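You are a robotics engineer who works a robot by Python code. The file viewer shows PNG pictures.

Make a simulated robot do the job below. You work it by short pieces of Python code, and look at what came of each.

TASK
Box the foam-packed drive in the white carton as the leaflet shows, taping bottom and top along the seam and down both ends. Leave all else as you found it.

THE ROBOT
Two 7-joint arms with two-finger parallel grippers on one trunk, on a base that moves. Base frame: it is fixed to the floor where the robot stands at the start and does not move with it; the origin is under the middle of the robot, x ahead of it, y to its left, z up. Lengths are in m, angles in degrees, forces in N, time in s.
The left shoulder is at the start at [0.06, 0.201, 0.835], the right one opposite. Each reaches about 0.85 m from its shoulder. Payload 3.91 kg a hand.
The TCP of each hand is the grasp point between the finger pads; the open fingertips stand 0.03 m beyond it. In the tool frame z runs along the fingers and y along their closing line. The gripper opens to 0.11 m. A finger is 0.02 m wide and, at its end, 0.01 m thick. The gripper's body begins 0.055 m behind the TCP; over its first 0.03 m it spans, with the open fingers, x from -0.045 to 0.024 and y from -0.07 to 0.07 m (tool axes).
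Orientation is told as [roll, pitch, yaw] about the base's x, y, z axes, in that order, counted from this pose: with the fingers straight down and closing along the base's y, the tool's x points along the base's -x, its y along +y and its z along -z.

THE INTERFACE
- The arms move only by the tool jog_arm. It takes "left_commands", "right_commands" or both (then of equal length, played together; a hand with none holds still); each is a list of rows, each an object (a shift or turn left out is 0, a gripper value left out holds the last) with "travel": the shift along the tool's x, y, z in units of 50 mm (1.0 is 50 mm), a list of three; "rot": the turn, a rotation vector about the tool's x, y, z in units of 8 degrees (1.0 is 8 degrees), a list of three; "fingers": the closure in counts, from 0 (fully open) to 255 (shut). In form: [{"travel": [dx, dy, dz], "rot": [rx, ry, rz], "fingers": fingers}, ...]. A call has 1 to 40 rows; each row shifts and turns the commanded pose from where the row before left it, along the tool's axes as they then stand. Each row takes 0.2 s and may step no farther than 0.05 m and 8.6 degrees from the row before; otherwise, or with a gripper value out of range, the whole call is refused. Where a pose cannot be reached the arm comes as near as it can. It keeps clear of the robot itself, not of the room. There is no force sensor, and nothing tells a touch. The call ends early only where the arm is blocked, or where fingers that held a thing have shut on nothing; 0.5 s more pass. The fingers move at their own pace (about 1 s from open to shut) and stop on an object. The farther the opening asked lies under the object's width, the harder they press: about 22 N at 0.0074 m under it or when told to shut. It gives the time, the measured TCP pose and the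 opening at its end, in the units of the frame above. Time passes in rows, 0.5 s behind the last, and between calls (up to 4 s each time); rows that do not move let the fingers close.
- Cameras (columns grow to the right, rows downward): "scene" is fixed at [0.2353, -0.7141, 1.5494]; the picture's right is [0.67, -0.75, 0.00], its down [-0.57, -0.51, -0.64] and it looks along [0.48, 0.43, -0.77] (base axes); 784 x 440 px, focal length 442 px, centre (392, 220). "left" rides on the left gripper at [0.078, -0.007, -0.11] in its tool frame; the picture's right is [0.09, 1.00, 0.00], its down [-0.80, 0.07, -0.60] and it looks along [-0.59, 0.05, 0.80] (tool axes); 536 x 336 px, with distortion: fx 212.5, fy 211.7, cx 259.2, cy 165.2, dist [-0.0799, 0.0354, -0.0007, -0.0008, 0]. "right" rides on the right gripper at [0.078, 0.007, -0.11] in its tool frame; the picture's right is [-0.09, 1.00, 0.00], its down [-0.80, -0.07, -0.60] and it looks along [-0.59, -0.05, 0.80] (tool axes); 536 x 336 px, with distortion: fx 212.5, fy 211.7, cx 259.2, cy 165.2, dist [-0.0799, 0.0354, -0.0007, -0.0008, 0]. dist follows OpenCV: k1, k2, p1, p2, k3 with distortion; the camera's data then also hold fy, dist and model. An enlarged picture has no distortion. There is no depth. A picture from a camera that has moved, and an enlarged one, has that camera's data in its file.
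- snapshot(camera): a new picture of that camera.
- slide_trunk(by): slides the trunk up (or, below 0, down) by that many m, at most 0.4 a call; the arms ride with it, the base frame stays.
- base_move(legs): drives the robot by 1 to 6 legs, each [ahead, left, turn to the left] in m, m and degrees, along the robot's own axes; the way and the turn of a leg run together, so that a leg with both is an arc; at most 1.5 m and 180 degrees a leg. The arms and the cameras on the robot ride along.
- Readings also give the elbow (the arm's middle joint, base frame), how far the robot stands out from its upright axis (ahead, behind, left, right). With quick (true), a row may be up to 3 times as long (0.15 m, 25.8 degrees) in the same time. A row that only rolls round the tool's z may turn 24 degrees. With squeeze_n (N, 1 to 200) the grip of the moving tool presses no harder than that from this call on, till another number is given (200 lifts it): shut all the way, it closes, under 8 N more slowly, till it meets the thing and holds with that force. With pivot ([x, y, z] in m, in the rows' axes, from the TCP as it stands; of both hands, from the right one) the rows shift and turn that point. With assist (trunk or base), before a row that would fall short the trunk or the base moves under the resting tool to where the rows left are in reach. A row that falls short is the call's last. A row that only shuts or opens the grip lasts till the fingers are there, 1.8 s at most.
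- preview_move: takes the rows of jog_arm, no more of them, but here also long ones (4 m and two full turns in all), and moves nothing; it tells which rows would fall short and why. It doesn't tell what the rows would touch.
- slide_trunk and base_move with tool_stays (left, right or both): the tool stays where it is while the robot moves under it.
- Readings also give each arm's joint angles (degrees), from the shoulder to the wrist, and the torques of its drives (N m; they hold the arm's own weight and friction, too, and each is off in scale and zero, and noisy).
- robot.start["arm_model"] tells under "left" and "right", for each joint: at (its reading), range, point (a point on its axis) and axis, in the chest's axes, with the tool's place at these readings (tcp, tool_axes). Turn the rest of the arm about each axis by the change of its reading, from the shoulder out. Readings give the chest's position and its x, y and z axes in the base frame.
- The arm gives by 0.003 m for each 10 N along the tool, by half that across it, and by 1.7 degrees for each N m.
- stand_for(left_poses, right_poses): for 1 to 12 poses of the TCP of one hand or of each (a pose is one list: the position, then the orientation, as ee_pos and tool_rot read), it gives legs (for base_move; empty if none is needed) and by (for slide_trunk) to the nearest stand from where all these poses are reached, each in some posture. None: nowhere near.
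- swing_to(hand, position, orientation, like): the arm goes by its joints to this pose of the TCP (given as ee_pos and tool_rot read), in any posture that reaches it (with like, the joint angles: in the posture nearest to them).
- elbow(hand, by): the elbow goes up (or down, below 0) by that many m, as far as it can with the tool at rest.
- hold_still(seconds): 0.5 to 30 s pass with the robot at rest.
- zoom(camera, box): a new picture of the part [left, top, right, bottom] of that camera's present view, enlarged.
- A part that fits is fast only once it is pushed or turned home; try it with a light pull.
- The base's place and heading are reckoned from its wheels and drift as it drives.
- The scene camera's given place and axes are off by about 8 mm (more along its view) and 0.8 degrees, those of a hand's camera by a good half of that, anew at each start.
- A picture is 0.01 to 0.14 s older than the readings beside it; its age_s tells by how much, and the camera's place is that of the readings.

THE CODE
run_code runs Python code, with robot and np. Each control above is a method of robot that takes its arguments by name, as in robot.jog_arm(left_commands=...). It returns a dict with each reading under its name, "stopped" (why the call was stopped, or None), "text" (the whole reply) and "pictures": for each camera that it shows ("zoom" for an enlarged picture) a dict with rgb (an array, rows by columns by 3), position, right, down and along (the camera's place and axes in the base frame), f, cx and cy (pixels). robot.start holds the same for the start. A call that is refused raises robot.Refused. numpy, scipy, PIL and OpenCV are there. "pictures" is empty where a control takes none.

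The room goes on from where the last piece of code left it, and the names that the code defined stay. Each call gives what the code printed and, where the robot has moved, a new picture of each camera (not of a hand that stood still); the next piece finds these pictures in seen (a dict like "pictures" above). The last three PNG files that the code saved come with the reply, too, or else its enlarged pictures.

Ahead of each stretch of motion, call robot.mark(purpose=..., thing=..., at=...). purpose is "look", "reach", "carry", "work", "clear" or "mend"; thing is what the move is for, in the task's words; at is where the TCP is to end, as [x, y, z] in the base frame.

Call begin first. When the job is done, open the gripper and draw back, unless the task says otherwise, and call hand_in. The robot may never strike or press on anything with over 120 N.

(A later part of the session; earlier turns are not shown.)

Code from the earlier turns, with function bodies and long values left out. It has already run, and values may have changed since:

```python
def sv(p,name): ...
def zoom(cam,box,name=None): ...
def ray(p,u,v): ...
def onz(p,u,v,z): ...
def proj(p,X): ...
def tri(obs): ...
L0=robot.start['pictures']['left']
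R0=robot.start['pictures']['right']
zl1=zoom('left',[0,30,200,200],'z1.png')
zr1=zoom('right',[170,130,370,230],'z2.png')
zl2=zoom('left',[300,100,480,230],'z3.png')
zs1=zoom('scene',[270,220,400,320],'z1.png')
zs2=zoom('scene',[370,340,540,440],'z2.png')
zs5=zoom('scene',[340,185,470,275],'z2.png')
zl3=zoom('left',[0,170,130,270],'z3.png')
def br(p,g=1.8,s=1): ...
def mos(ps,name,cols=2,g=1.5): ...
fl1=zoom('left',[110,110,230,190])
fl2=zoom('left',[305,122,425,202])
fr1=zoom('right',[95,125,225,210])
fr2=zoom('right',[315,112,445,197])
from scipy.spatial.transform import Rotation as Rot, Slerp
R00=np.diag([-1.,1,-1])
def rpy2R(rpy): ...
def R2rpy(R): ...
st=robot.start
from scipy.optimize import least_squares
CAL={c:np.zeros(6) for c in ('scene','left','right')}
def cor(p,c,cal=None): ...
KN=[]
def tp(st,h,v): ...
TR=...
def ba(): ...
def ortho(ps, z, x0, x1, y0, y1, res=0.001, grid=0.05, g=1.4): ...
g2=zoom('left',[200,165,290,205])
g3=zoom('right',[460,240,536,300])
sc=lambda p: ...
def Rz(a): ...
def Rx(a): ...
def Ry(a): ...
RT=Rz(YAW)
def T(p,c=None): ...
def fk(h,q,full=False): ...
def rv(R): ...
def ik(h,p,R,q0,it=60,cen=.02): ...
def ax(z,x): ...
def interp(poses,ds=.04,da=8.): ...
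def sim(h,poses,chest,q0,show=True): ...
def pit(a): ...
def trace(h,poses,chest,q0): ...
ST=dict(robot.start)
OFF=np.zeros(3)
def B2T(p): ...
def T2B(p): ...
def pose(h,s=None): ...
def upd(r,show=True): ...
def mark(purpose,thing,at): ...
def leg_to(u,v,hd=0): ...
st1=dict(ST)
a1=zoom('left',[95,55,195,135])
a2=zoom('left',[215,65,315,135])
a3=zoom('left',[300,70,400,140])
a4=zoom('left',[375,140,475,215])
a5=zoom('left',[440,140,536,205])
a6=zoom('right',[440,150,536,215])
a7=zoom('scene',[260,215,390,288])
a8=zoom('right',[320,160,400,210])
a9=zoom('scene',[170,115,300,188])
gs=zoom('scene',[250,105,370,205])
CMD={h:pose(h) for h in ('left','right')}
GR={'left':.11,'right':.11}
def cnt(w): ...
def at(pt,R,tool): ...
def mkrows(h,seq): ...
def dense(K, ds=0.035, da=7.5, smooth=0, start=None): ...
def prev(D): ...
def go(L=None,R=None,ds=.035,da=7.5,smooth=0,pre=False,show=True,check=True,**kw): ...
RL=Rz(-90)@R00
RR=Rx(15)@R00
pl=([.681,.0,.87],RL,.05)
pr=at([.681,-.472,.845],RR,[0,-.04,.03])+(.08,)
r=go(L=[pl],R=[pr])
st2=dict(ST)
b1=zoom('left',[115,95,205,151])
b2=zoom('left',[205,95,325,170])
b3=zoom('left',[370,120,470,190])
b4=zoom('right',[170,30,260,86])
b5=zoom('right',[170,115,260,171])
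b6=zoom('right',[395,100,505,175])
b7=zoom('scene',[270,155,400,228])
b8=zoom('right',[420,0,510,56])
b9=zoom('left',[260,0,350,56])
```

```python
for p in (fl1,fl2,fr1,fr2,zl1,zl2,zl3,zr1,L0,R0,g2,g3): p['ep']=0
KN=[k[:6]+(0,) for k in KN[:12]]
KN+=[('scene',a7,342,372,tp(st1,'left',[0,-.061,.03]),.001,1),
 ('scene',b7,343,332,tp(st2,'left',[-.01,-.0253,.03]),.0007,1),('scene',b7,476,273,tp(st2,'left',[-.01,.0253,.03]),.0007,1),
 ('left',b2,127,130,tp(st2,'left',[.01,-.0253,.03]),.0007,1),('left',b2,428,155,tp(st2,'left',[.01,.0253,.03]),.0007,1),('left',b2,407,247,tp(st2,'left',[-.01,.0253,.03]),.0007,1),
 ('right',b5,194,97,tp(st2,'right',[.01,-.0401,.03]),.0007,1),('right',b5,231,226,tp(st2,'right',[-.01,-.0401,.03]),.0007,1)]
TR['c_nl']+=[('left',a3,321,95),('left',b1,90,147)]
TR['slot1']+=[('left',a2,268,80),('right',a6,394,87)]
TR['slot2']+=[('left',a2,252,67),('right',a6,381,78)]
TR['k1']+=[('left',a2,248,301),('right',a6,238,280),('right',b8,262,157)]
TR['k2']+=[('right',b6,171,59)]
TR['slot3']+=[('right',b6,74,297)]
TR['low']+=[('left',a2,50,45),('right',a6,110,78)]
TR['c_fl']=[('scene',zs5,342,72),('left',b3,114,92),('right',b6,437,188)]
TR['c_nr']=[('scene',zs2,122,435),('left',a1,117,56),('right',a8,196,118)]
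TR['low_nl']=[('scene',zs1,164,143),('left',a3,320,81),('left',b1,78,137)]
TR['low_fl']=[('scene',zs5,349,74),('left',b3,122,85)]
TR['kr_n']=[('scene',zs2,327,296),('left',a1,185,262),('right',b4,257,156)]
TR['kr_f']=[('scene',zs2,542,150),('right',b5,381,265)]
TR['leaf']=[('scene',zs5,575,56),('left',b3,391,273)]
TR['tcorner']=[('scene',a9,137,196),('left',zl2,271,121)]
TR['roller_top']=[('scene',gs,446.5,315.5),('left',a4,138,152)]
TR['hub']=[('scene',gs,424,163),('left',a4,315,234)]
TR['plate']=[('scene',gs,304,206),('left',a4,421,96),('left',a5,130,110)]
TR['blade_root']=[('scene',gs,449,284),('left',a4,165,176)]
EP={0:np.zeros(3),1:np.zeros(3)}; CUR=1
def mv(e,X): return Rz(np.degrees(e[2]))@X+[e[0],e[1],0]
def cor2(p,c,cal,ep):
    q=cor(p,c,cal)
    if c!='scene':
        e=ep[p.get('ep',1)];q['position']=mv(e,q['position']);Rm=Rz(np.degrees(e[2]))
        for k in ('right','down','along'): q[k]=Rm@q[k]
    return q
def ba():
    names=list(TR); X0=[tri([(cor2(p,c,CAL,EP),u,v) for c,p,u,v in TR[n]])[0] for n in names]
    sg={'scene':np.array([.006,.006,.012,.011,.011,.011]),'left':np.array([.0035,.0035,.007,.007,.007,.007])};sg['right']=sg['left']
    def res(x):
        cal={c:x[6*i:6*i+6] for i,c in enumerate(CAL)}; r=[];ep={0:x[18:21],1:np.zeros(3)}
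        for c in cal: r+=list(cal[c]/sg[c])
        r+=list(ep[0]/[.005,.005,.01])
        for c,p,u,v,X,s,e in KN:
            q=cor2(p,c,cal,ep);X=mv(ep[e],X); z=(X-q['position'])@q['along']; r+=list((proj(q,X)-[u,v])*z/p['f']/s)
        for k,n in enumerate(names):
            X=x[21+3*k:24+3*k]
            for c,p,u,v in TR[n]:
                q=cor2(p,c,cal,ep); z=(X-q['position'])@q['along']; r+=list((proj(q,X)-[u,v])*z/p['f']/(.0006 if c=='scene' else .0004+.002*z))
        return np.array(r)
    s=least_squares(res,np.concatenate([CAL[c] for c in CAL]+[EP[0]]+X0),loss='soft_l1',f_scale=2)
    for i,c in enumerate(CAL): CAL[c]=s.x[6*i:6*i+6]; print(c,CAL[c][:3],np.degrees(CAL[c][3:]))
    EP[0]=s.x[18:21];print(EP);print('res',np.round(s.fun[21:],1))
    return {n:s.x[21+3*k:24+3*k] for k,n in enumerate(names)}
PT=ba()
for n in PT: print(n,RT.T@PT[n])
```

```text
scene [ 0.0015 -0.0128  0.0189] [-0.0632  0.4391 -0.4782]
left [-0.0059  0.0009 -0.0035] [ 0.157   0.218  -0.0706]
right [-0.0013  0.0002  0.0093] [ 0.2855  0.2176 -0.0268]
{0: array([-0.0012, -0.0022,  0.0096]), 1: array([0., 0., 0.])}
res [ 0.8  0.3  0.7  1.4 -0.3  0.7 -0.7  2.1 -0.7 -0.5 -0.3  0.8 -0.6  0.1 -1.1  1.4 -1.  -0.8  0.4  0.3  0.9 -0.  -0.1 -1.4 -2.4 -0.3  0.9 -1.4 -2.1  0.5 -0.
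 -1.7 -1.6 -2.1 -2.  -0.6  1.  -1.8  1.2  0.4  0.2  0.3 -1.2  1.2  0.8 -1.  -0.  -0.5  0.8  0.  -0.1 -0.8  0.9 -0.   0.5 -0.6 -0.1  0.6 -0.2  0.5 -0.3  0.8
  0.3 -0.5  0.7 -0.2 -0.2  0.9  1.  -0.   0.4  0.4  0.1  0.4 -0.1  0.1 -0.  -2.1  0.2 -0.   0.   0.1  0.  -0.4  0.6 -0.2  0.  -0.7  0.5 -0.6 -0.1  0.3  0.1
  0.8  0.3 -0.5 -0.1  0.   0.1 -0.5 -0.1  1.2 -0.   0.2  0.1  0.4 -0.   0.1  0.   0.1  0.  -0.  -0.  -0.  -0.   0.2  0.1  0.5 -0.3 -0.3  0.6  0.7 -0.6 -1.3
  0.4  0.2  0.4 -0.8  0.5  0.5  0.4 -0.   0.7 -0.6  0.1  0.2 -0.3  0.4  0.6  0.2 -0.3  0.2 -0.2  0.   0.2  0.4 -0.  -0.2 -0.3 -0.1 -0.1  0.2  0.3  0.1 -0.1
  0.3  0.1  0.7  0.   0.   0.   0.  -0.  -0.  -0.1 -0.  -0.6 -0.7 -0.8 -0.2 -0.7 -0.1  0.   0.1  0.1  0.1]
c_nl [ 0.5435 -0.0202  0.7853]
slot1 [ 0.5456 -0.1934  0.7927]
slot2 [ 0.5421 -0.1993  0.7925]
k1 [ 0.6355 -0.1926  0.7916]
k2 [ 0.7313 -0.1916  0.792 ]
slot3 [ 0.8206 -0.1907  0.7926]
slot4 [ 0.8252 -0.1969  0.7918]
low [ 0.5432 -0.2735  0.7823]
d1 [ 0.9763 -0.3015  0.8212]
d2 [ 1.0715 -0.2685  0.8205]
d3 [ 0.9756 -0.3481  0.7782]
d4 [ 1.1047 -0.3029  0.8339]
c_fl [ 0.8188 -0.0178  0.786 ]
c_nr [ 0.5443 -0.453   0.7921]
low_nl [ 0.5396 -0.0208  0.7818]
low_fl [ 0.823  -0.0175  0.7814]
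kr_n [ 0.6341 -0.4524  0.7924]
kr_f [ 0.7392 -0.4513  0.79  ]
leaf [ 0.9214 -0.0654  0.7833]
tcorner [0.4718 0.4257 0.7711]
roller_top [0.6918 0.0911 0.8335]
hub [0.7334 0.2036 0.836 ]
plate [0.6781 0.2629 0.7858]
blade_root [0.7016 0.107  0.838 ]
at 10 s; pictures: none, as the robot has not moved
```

```python
KT=[(c,p,u,v,s_,h,t,e) for (c,p,u,v,X,s,e),(s_,h,t) in zip(KN,[(st,'left',(1,-1)),(st,'left',(-1,-1)),(st,'left',(1,1)),(st,'left',(-1,1)),(st,'right',(1,-1)),(st,'right',(-1,-1)),(st,'right',(1,1)),(st,'right',(-1,1)),
 (st,'left',(0,-1)),(st,'left',(1,1)),(st,'left',(-1,1)),(st,'right',(0,-1)),(st1,'left',(0,-1)),(st2,'left',(-1,-1)),(st2,'left',(-1,1)),(st2,'left',(1,-1)),(st2,'left',(1,1)),(st2,'left',(-1,1)),(st2,'right',(1,-1)),(st2,'right',(-1,-1))])]
FG=np.array([.01,0,.03,.005])
def ba(verbose=True):
    global FG
    names=list(TR); X0=[tri([(cor2(p,c,CAL,EP),u,v) for c,p,u,v in TR[n]])[0] for n in names]
    sg={'scene':np.array([.006,.006,.012,.011,.011,.011]),'left':np.array([.0035,.0035,.007,.007,.007,.007])};sg['right']=sg['left']
    def res(x):
        cal={c:x[6*i:6*i+6] for i,c in enumerate(CAL)}; r=[];ep={0:x[18:21],1:np.zeros(3)};fg=x[21:25]
        for c in cal: r+=list(cal[c]/sg[c])
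        r+=list(ep[0]/[.005,.005,.01])+list((fg-[.01,0,.03,.005])/[.001,.001,.004,.002])
        for c,p,u,v,s_,h,t,e in KT:
            X=tp(s_,h,[t[0]*fg[0],t[1]*(s_[h+'_gripper_width']/2+(fg[1] if t[0] else fg[3])),fg[2]])
            q=cor2(p,c,cal,ep);X=mv(ep[e],X); z=(X-q['position'])@q['along']; r+=list((proj(q,X)-[u,v])*z/p['f']/(.0007 if c=='scene' else .0003))
        for k,n in enumerate(names):
            X=x[25+3*k:28+3*k]
            for c,p,u,v in TR[n]:
                q=cor2(p,c,cal,ep); z=(X-q['position'])@q['along']; r+=list((proj(q,X)-[u,v])*z/p['f']/(.0006 if c=='scene' else .0004+.002*z))
        return np.array(r)
    s=least_squares(res,np.concatenate([CAL[c] for c in CAL]+[EP[0],FG]+X0),loss='soft_l1',f_scale=2)
    for i,c in enumerate(CAL): CAL[c]=s.x[6*i:6*i+6]; print(c,CAL[c][:3],np.degrees(CAL[c][3:]))
    EP[0]=s.x[18:21];FG=s.x[21:25];print(EP,FG);print('res',np.round(s.fun[25:],1))
    return {n:s.x[25+3*k:28+3*k] for k,n in enumerate(names)}
PT=ba()
for n in PT: print(n,RT.T@PT[n])
```

```text
scene [ 0.0016 -0.007   0.0192] [ 0.2723  0.415  -0.4718]
left [-0.0062  0.0003 -0.0047] [ 0.1004  0.2492 -0.0967]
right [-0.0012 -0.0004  0.0079] [0.2701 0.0767 0.019 ]
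{0: array([-0.0017, -0.001 ,  0.0088]), 1: array([0., 0., 0.])} [0.0095 0.0014 0.0316 0.0085]
res [ 0.8  1.5  0.2  0.7  0.5  3.   0.8  2.7 -1.1  0.7 -1.2 -0.1 -0.1  1.6 -0.3  0.8  0.4  0.2  0.7 -0.5  0.3 -0.1  0.3 -1.1 -1.5  0.3 -0.5 -0.  -0.1  0.6 -2.9
 -3.3 -0.6 -3.4 -0.7 -3.6  1.5 -2.4  1.2 -0.9 -0.3  0.3 -1.1  1.6  0.6 -0.9  0.5 -0.3  0.4 -0.1 -0.1 -0.4  0.4  0.3  0.3 -0.6 -0.1  0.2 -0.5  0.4 -0.2  1.2
 -0.2 -0.2  0.5 -0.2 -0.2  0.5  0.8 -0.2  0.2  0.7 -0.2  0.3  0.3 -0.1 -0.4 -1.9  0.2 -0.1 -0.   0.2 -0.  -0.4  0.7 -0.1  0.1 -0.8  0.6 -0.7 -0.1  0.3  0.1
  0.8  0.4 -0.2 -0.3  0.3  0.  -0.8 -0.   0.7 -0.   0.1  0.   0.2  0.  -0.  -0.  -0.1  0.  -0.1 -0.  -0.2 -0.   0.1  0.1  0.3  0.  -0.4  0.3  0.5 -0.4 -1.3
  0.4  0.2  0.4 -0.8  0.5  0.5 -0.1 -0.1  0.6 -0.5  0.6  0.4 -0.1  0.2  0.2  0.1 -0.5  0.2 -0.4 -0.4  0.3  0.8 -0.  -0.1 -0.2 -0.1  0.1 -0.2 -0.2 -0.1 -0.2
  0.5  0.1  1.4 -0.  -0.1 -0.1 -0.1 -0.  -0.  -0.1 -0.  -0.5 -0.6 -0.6 -0.2 -0.6 -0.1  0.   0.   0.   0. ]
c_nl [ 0.5429 -0.02    0.785 ]
slot1 [ 0.545  -0.1938  0.7926]
slot2 [ 0.5415 -0.1997  0.7924]
k1 [ 0.6348 -0.1931  0.7919]
k2 [ 0.7307 -0.192   0.7922]
slot3 [ 0.82   -0.191   0.7928]
slot4 [ 0.8244 -0.1973  0.7921]
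low [ 0.5423 -0.2739  0.7823]
d1 [ 0.975  -0.3019  0.8217]
d2 [ 1.0703 -0.2688  0.8211]
d3 [ 0.9742 -0.3483  0.7788]
d4 [ 1.1033 -0.3033  0.8345]
c_fl [ 0.819  -0.0171  0.7856]
c_nr [ 0.5437 -0.4534  0.7923]
low_nl [ 0.5391 -0.0206  0.7815]
low_fl [ 0.8231 -0.0169  0.7812]
kr_n [ 0.633  -0.4528  0.793 ]
kr_f [ 0.7375 -0.4519  0.7915]
leaf [ 0.9216 -0.0648  0.7833]
tcorner [0.4714 0.4271 0.7715]
roller_top [0.6918 0.0922 0.8328]
hub [0.7337 0.2056 0.8354]
plate [0.6789 0.267  0.7835]
blade_root [0.7016 0.1081 0.8375]
at 10 s; pictures: none, as the robot has not moved
```

```python
Z0=.7785; UC=.684
mark('reach','white carton',[UC,-.42,.82])
PADR=[0,-.04,.031]
r=go(L=[([UC,-.002,.825],RL),([UC,-.003,.8108],RL),None],R=[at([UC,-.466,.797],RR,PADR),at([UC,-.462,.7822],RR,PADR),at([UC,-.449,.7825],RR,PADR)],ds=[.025,.008,.005])
c1=zoom('left',[180,80,360,193]);c2=zoom('right',[150,60,330,200]);mos([c1,c2],'z1.png')
```

```text
left [ 0.6827 -0.0006  0.8095] z [-0.003 -0.    -1.   ] x [-0.006  1.     0.   ] w 0.0506 q [  5.  68.  10.  67. -38.  51. -65.] tq [-7.68, -17.09, 3.18, -4.85, 0.25, -0.16, -0.24]
right [ 0.6823 -0.4191  0.8216] z [ 0.004  0.254 -0.967] x [-1.     0.003 -0.003] w 0.0804 q [12. 64. -1. 64. -6. 50. -9.] tq [-8.07, -17.37, 2.88, -4.01, 0.64, 0.07, 0.04]
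t 11.9 chest [ 0.0886 -0.1694  1.1049]
left err mm [-1.3  2.4 -1.3] deg [-0.    0.2   0.35]
right err mm [-1.7 -0.7 -1.2] deg [-0.3  -0.2  -0.15]
at 12 s; pictures: scene, right, left, z1.png
```

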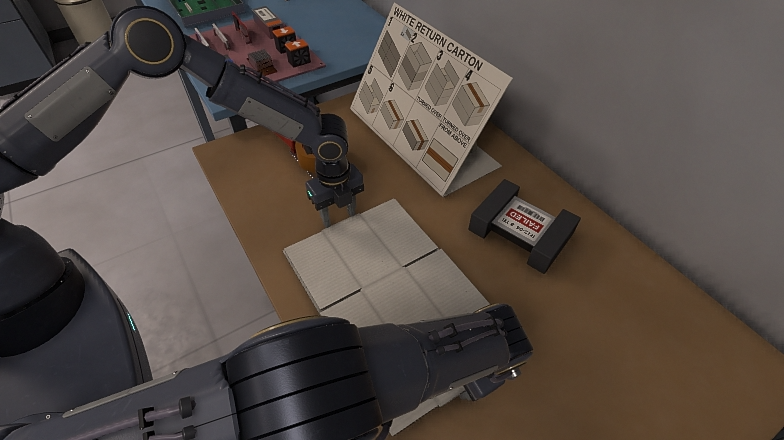

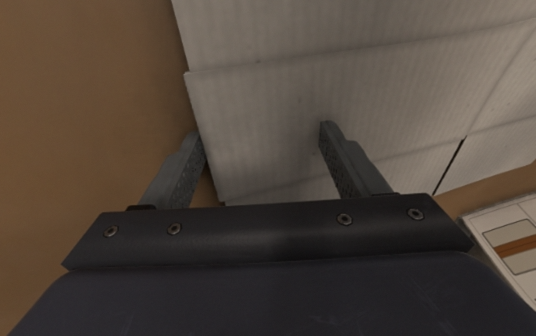

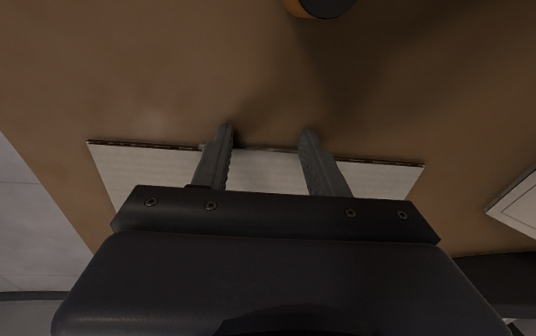

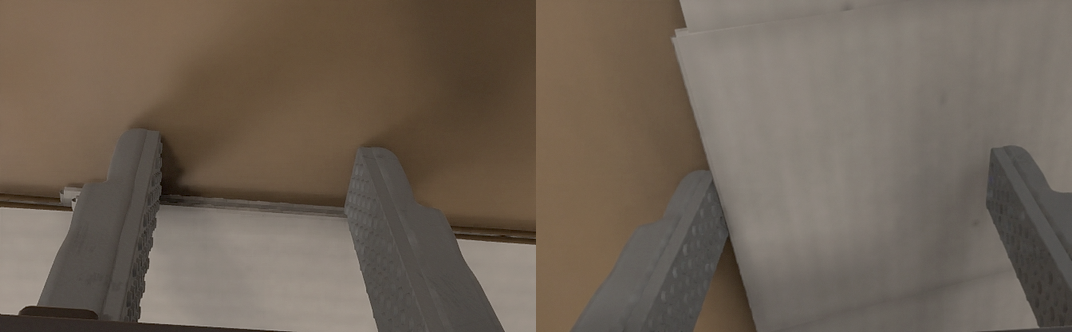

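```python
def arcC(th,d=.004):
    t=np.radians(th);t0=np.radians(2.4)
    return np.array([UC,-.449+d+.1805*(np.cos(t0)-np.cos(t)),.7825+.18*(np.sin(t)-np.sin(t0))])
mark('work','white carton',at(arcC(35),RR,PADR)[0])
r=go(R=[at(arcC(t),RR,PADR) for t in (3,6,10,15,21,28,35)],ds=.03)
c1=zoom('scene',[260,170,480,330],'z1.png')
```

```text
left [0.6833 0.007  0.8091] z [-0.     0.021 -1.   ] x [-0.004  1.     0.021] w 0.0506 q [  5.  68.   9.  67. -39.  52. -65.] tq [-16.17, -13.38, 11.0, -2.96, 2.98, -2.07, -0.22]
right [ 0.6827 -0.3926  0.9211] z [ 0.004  0.215 -0.977] x [-1.     0.004 -0.003] w 0.0851 q [ 5. 53. -2. 68. -7. 58. -2.] tq [-17.21, -10.34, 11.42, -1.43, 5.03, 0.18, 0.12]
t 13.9 chest [ 0.0881 -0.1697  1.105 ]
right err mm [ -1.3 -10.7   2.6] deg [-2.6  -0.19 -0.25]
at 14 s; pictures: scene, right, left, z1.png
```

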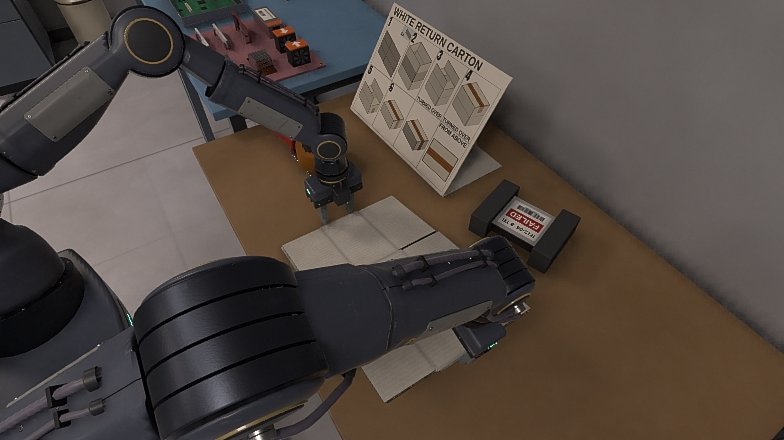

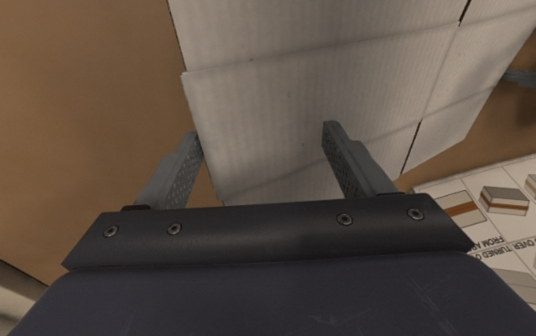

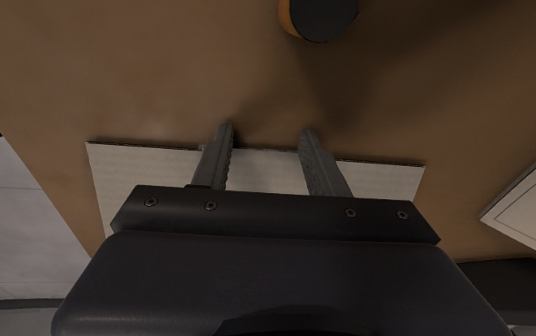

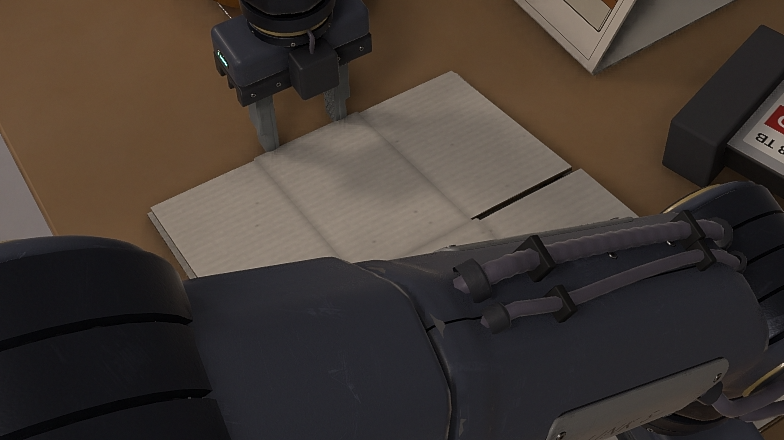

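```python
def T(p,c=None):
    q=cor(p,c) if c else dict(p)
    if c=='scene':
        for k in ('position','right','down','along'): q[k]=RT.T@np.array(q[k])
    else:
        q['position']=B2T(q['position'])
        for k in ('right','down','along'): q[k]=Rz(OFF[2])@RT.T@np.array(q[k])
    return q
def Z(c,box=None):
    return T(zoom(c,box) if box else robot.snapshot(camera=c)['pictures'][c],c)
def onu(p,u,v,U):
    o,d=ray(p,u,v); return o+d*(U-o[0])/d[0]
def onv(p,u,v,V):
    o,d=ray(p,u,v); return o+d*(V-o[1])/d[1]
c1=Z('scene',[350,185,460,265]);c2=Z('right',[395,100,505,185]);c3=Z('scene',[350,340,510,420]);c4=Z('left',[190,110,350,190])
mos([c1,c2,c3,c4],'z1.png')
```

```text
at 14 s; pictures: z1.png
```

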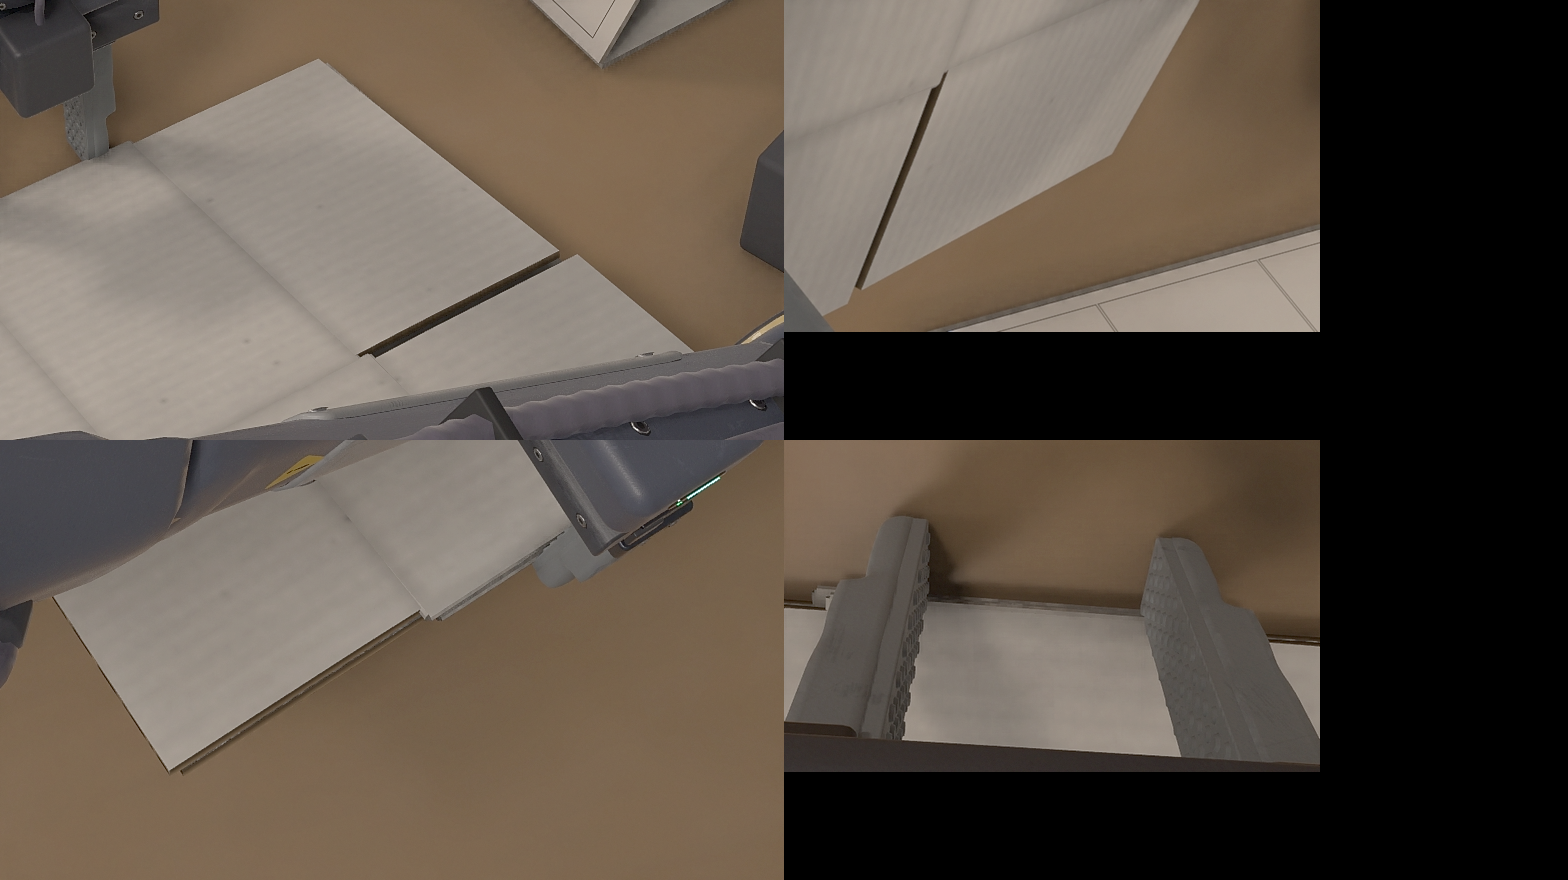

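```python
A_=tri([(c1,320,59),(c2,330,153)]);B_=tri([(c1,558,250),(c2,78,290)]);print(A_,B_)
C_=onu(c3,170,328,.5437);print(C_)
A_,B_=A_[0],B_[0]
print(np.degrees(np.arctan2(B_[2]-A_[2],A_[1]-B_[1])),np.degrees(np.arctan2(C_[2]-B_[2],B_[1]-C_[1])))
A_=onu(c1,320,59,.819);B_=onu(c1,558,250,.82);print(A_,B_)
print(np.degrees(np.arctan2(B_[2]-A_[2],A_[1]-B_[1])),np.degrees(np.arctan2(C_[2]-B_[2],B_[1]-C_[1])))
def wrench(h,dtau):
    pp,RR_,pts,axs=fk(h,ST[h+'_joint angles'],True);J=np.cross(axs,pp-pts);return -np.linalg.lstsq(J[:4],np.array(dtau)[:4],rcond=None)[0]
print(wrench('left',np.array(ST['left_joint torques'])-[-7.68,-17.09,3.18,-4.85,.25,-.16,-.24]),wrench('right',np.array(ST['right_joint torques'])-[-6.31,-16.94,1.87,-4.79,.27,.16,-.03]))
```

```text
(array([ 0.8163, -0.0089,  0.793 ]), [7.80510932418337e-05, 7.805109324207933e-05]) (array([ 0.8188, -0.1725,  0.8358]), [0.00029066821818044144, 0.0002906682181806516])
[ 0.5437 -0.4265  0.8945]
14.684261516251018 13.00307403815636
[ 0.819  -0.0045  0.7875] [ 0.82   -0.1707  0.8332]
15.385132238004555 13.465883592953379
[-0.7314 17.3333  0.5632] [ -1.4642 -23.0693   4.5192]
at 14 s; pictures: none, as the robot has not moved
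```

```python
c1=Z('scene',[425,358,475,386]);c2=Z('right',[165,58,215,90]);c3=Z('scene',[315,205,355,228]);c4=Z('right',[175,120,245,210]);c5=Z('left',[185,135,225,160]);c6=Z('right',[480,50,536,100])
mos([c1,c2,c3,c4,c5,c6],'z1.png',g=1.8)
```

```text
at 14 s; pictures: z1.png
```

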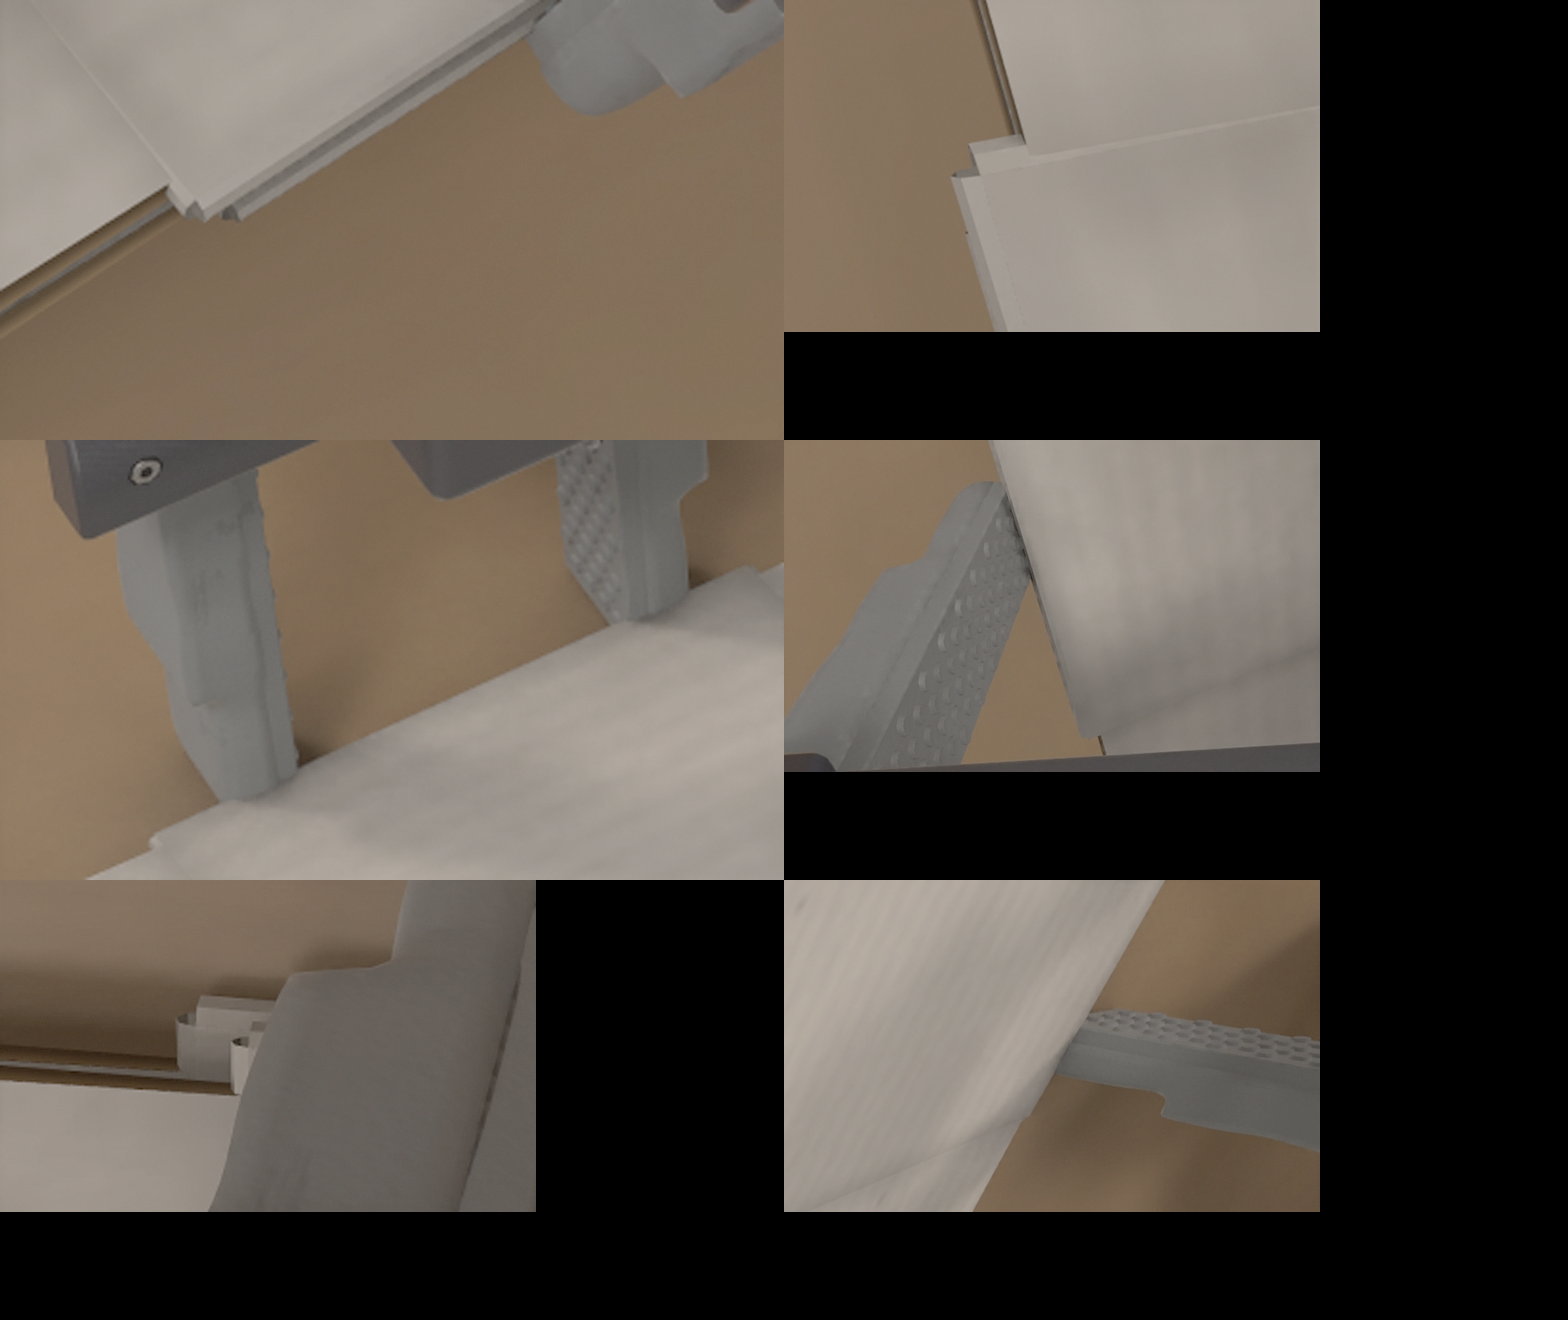

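```python
PC=[0,-.04,.026]
K=[at([UC,v,z],Rx(a)@R00,PC) for v,z,a in ((-.4363,.87,25),(-.4411,.84,45),(-.443,.81,62),(-.4416,.793,62))]
mark('mend','white carton',K[-1][0])
r=go(R=K,ds=.02)
mark('reach','white carton',[.523,-.125,.825])
r=go(L=[([.675,.0,.845],Rz(5)@RL),([.523,-.125,.85],pit(87)),([.523,-.125,.825],pit(87))],smooth=1)
c1=Z('left',[180,90,360,203]);c2=Z('right',[150,60,330,200]);mos([c1,c2],'z1.png')
```

```text
left [ 0.683  -0.0018  0.8106] z [-0.002 -0.    -1.   ] x [-0.003  1.     0.   ] w 0.0506 q [  5.  68.  10.  67. -38.  51. -65.] tq [-7.35, -17.68, 3.31, -4.92, 0.16, -0.16, -0.21]
right [ 0.6821 -0.4436  0.8413] z [ 0.001  0.883 -0.469] x [-1.    -0.001 -0.003] w 0.0799 q [ 35.  79.  20.  38.  17.  84. -32.] tq [-6.71, -18.48, 3.46, -3.4, 1.16, 0.73, -0.04]
t 17.2 chest [ 0.0886 -0.1697  1.1049]
right err mm [-1.9  2.2  0.8] deg [ 0.   -0.2   0.05]
left [ 0.5227 -0.1259  0.8273] z [ 0.052 -0.002 -0.999] x [-0.999  0.001 -0.052] w 0.0506 q [-31.  60. -16. 104. -15.  23.  36.] tq [-4.48, -12.38, 0.08, -3.12, 0.06, 0.06, -0.27]
right [ 0.6831 -0.4427  0.8416] z [-0.006  0.883 -0.469] x [-1.    -0.008 -0.002] w 0.0799 q [ 35.  79.  20.  38.  17.  85. -32.] tq [-6.46, -18.88, 3.47, -3.37, 1.15, 0.69, -0.02]
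t 20.7 chest [ 0.0882 -0.17    1.1049]
left err mm [-0.3 -0.9  2.3] deg [-0.1   0.   -0.06]
at 21 s; pictures: scene, right, left, z1.png
```

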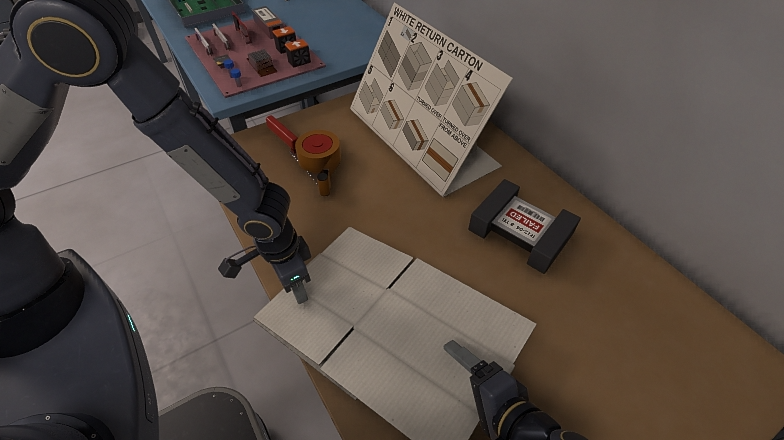

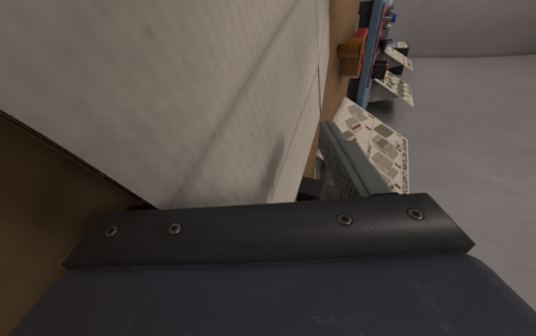

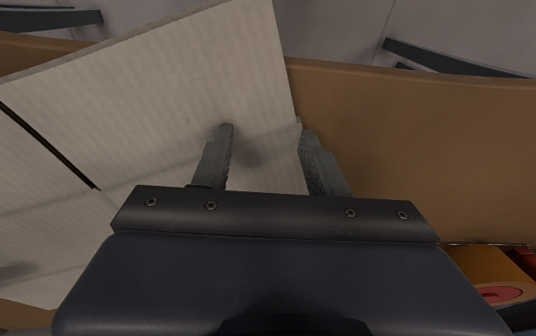

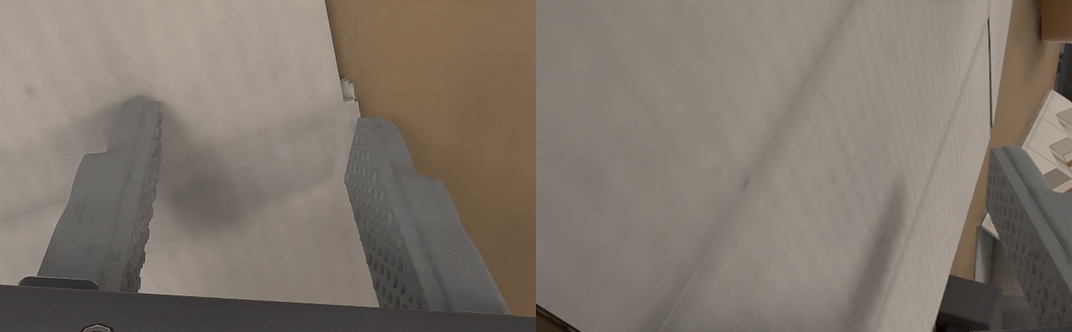

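```python
c1=Z('scene',[240,280,390,390]);c2=Z('scene',[410,310,560,440]);c3=Z('scene',[290,215,440,300]);c4=Z('left',[0,0,290,180]);c5=Z('right',[290,20,380,130]);c6=Z('right',[0,100,180,230])
mos([c1,c2,c3,c4,c5,c6],'z1.png',g=1.8)
```

```text
at 21 s; pictures: z1.png
```

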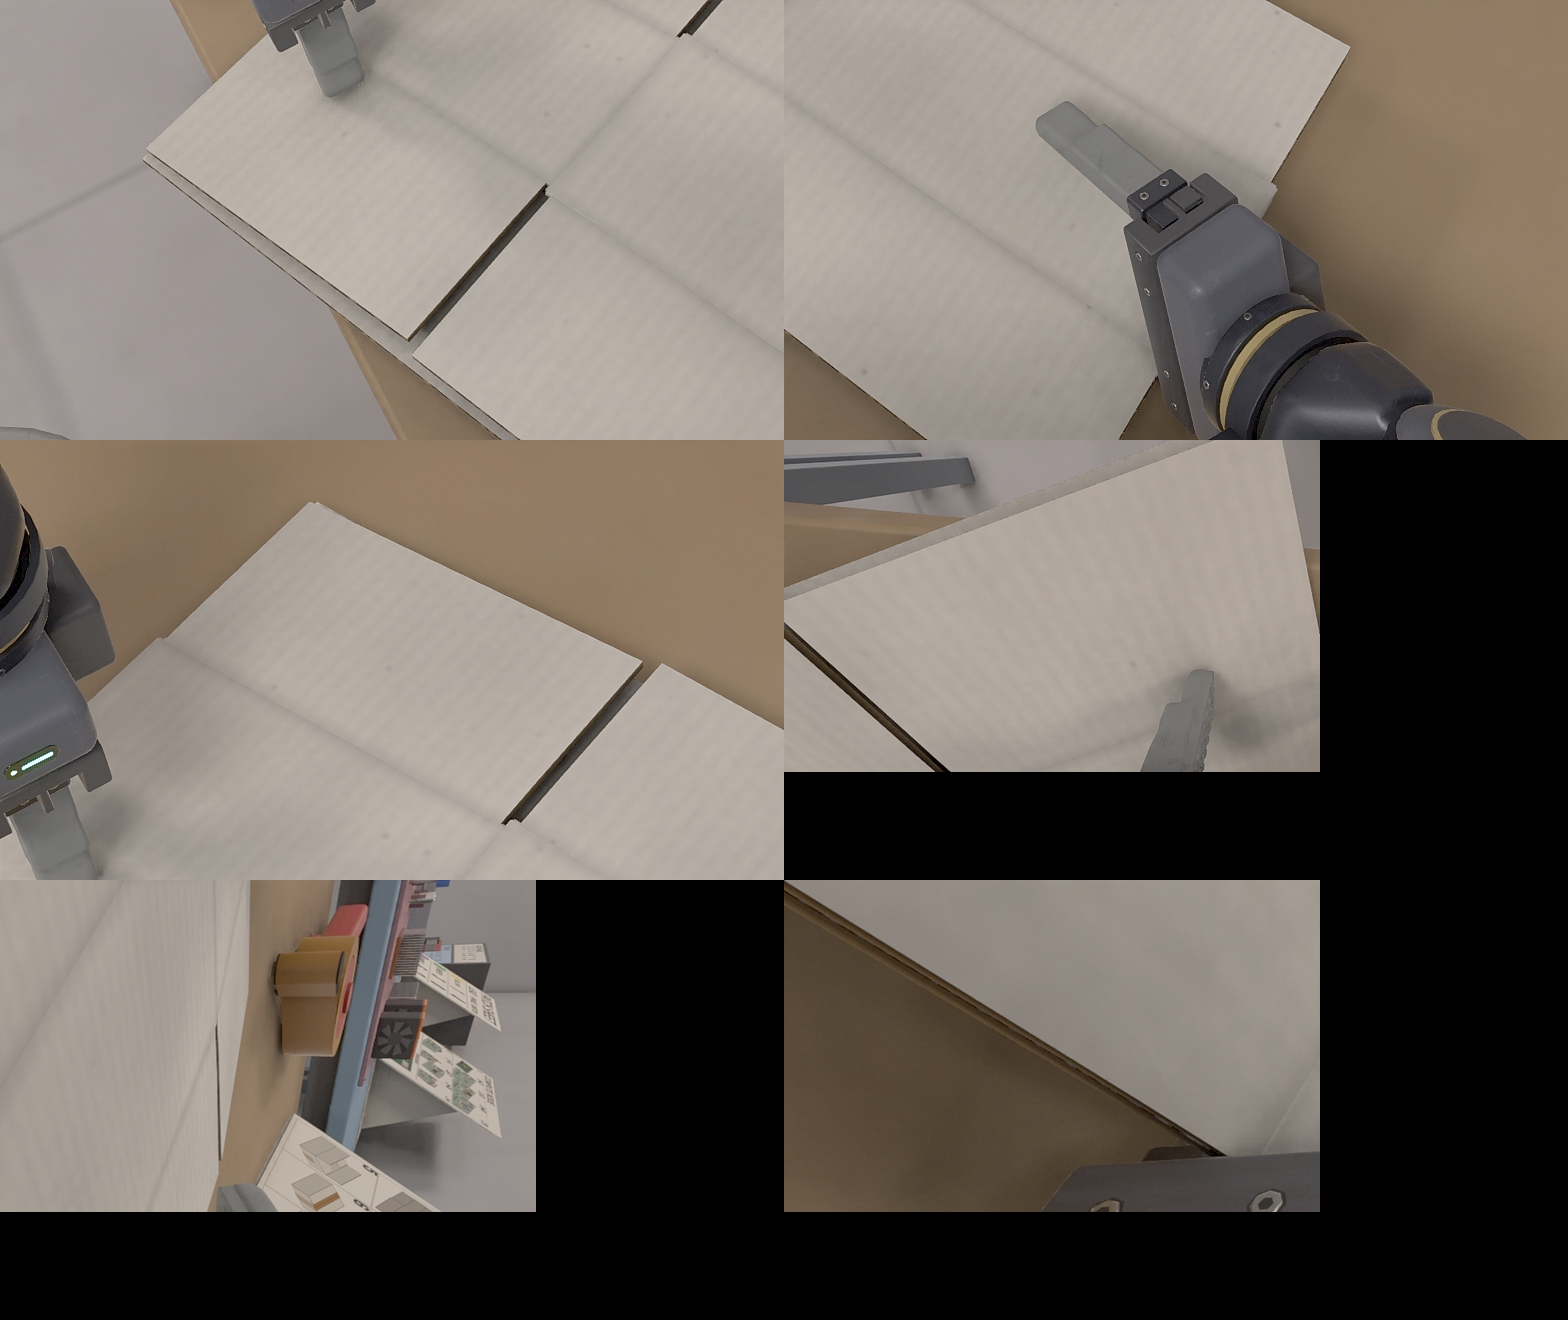

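```python
sA,sB=c1,c3
print(onz(c1,146,151,.7852),onz(c3,310,62,.7852))
print(onz(c1,408,337,.806),onz(c2,566,47,.83))
mark('mend','white carton',[.45,-.26,.835])
RP=Rz(17)@pit(87)
r=go(L=[([.523,-.125,.86],pit(87)),([.447,-.262,.86],RP),([.447,-.262,.84],RP)])
c1=Z('left',[100,60,280,180]);c2=Z('left',[280,80,460,200]);c3=Z('scene',[240,290,390,390]);mos([c1,c2,c3],'z1.png')
```

```text
[ 0.432  -0.1356  0.7852] [ 0.6896 -0.0343  0.7852]
[ 0.4957 -0.2899  0.806 ] [ 0.8512 -0.4343  0.83  ]
left [ 0.4464 -0.261   0.8413] z [ 0.051  0.014 -0.999] x [-0.955 -0.291 -0.052] w 0.0506 q [-55.  66. -16. 101.  -3.  27.  66.] tq [-3.65, -14.62, -0.58, -3.78, -0.01, -0.14, -0.26]
right [ 0.6835 -0.4428  0.8414] z [ 0.001  0.883 -0.469] x [-1.    -0.001 -0.003] w 0.0798 q [ 35.  79.  20.  38.  17.  84. -32.] tq [-6.44, -18.59, 2.87, -3.94, 0.98, 0.71, -0.01]
t 23.2 chest [ 0.0881 -0.1705  1.1049]
left err mm [-0.6  1.   1.3] deg [-0.1  -0.03 -0.06]
at 23 s; pictures: scene, left, z1.png
```

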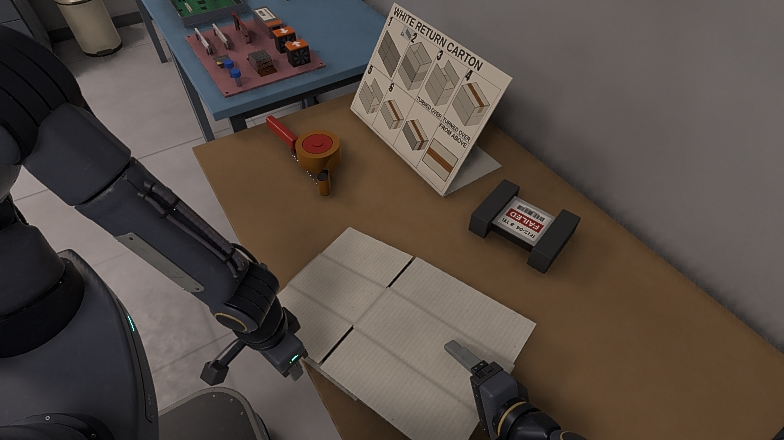

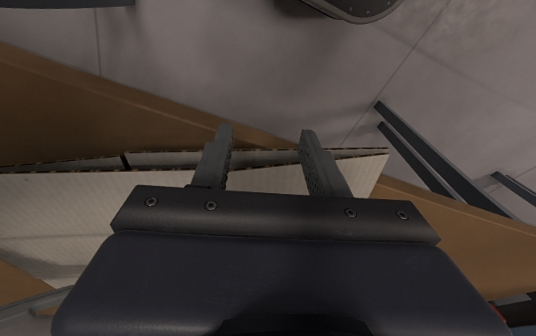

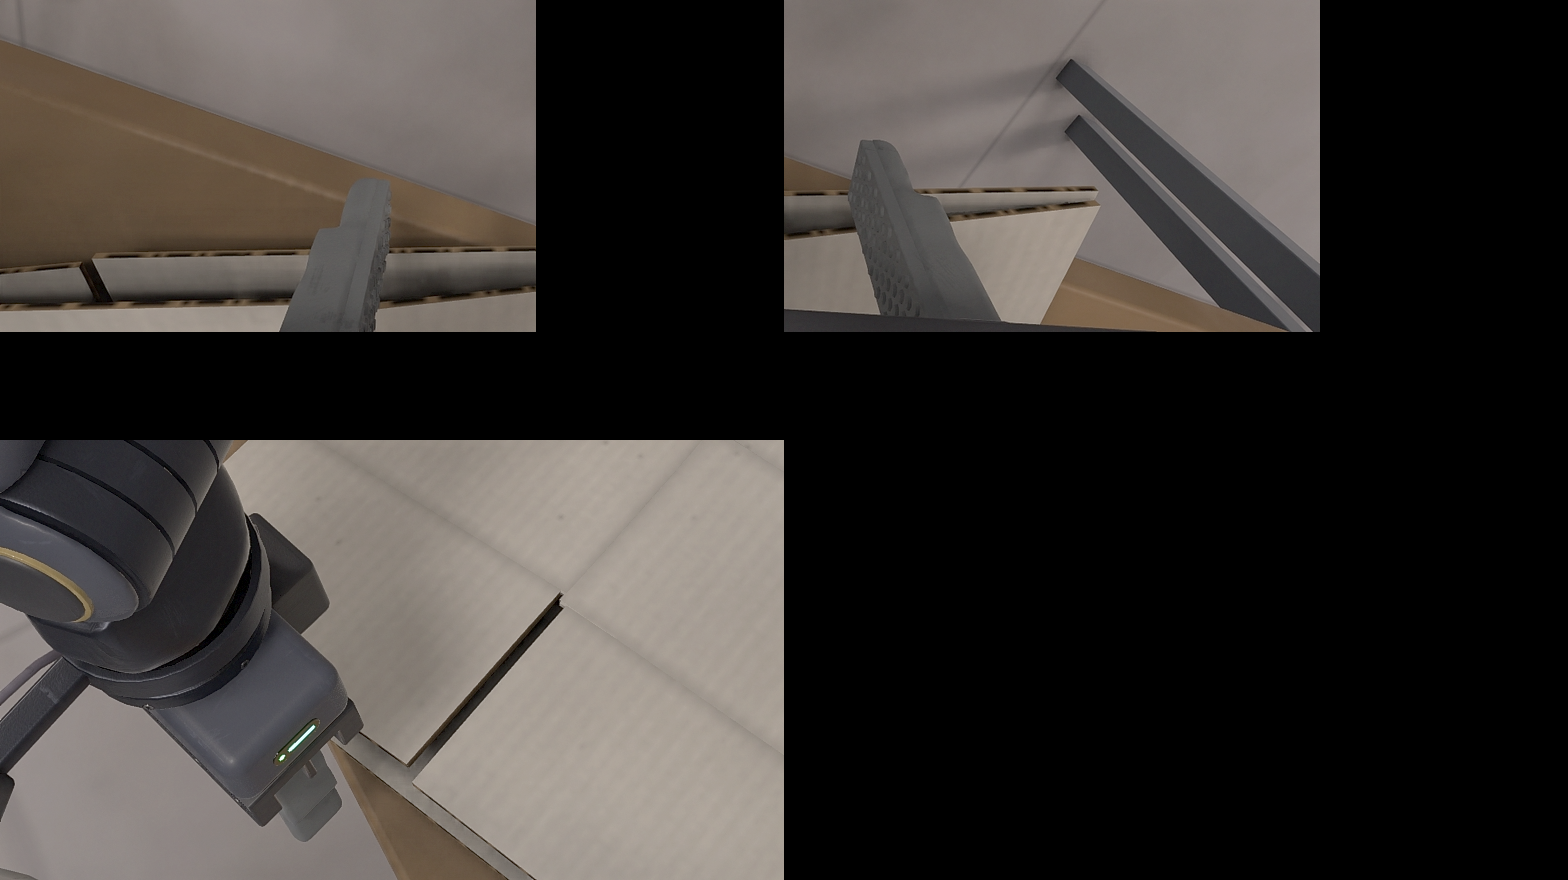

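```python
def onpl(p,u,v,P,n):
    o,d=ray(p,u,v); return o+d*((np.array(P)-o)@n)/(d@n)
print(tri([(sA,146,151),(c2,317,206)]),tri([(sA,142,158),(c2,314,190)]))
ca=np.degrees(np.arctan2(.1013,.2576)); n_=Rz(ca)@[1,0,0]; e_=Rz(ca)@[0,-1,0]; P0=np.array([.432,-.1356,.7852]);print(ca)
def rep(nm,X): print(nm,X,'s %.4f'%((X-P0)@e_+.003))
rep('top nl',onpl(c2,317,206,P0,n_));rep('low nl',onpl(c2,314,190,P0-.004*n_,n_))
rep('top',onpl(c2,0,240,P0,n_));rep('low',onpl(c2,0,195,P0-.004*n_,n_))
rep('top',onpl(c1,390,304,P0,n_));rep('low',onpl(c1,390,252,P0-.004*n_,n_))
rep('low end',onpl(c1,93,258,P0-.004*n_,n_));rep('top long',onpl(c1,93,308,P0-.004*n_,n_));rep('low short',onpl(c1,80,267,P0,n_))
rep('scene top slot',onpl(sA,408,336,P0,n_));rep('scene top slot2',onpl(sA,412,357,P0-.004*n_,n_));rep('scene low',onpl(sA,400,361,P0-.004*n_,n_))
```

```text
(array([ 0.4319, -0.1361,  0.7864]), [0.0001695597775062607, 0.00016955977750642286]) (array([ 0.4293, -0.1344,  0.7787]), [0.0004080027344764867, 0.00040800273447642394])
21.46700211910861
top nl [ 0.432  -0.1355  0.786 ] s 0.0029
low nl [ 0.4285 -0.1376  0.7816] s 0.0036
top [ 0.4745 -0.2438  0.8075] s 0.1193
low [ 0.4706 -0.2446  0.7873] s 0.1185
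top [ 0.4872 -0.2759  0.8122] s 0.1538
low [ 0.4842 -0.2793  0.789 ] s 0.1558
low end [ 0.5211 -0.3732  0.7947] s 0.2567
top long [ 0.5164 -0.3611  0.8204] s 0.2437
low short [ 0.5271 -0.3774  0.7946] s 0.2628
scene top slot [ 0.4948 -0.2953  0.8195] s 0.1746
scene top slot2 [ 0.4929 -0.3013  0.8124] s 0.1795
scene low [ 0.4892 -0.2921  0.793 ] s 0.1696
at 23 s; pictures: none, as the robot has not moved
```

```python
TF=[-.01,0,.031]; pv0=np.array([.684,-.508,0]); q0=P0+.122*e_; q0[2]=.7945
KL=[at(q0-.008*n_,Rz(ca)@pit(87),TF)];KR=[None];R0_=CMD['right']
for f in np.linspace(0,1,9):
    sh=np.array([0,.04*f,0]);KL.append(at(pv0+sh+Rz(-ca*f)@(q0-pv0),Rz(ca*(1-f))@pit(87),TF));KR.append((R0_[0]+sh,R0_[1]))
mark('mend','white carton',KL[-1][0])
r=go(L=KL,R=KR,ds=[.012]+[.025]*9)
c1=Z('left',[60,100,280,200]);c2=Z('left',[240,100,460,200]);c3=Z('scene',[270,215,400,330]);c4=Z('scene',[400,300,560,440]);mos([c1,c2,c3,c4],'z1.png')
```

```text
left [ 0.5749 -0.1497  0.8258] z [ 0.047 -0.002 -0.999] x [-0.999 -0.003 -0.047] w 0.0506 q [-28.  65. -13.  90. -15.  31.  35.] tq [-5.5, -15.43, -0.06, -4.81, 0.08, -0.16, -0.2]
right [ 0.6828 -0.4041  0.8422] z [ 0.     0.884 -0.468] x [-1.    -0.001 -0.002] w 0.0798 q [ 33.  77.  21.  46.  18.  78. -32.] tq [-6.5, -18.13, 3.69, -3.72, 0.97, 0.67, 0.0]
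t 26.0 chest [ 0.0885 -0.17    1.1049]
left err mm [0.7 1.5 0.9] deg [-0.1   0.3   0.15]
right err mm [-1.2  1.7  1.7] deg [ 0.1  -0.1   0.05]
at 26 s; pictures: scene, right, left, z1.png
```

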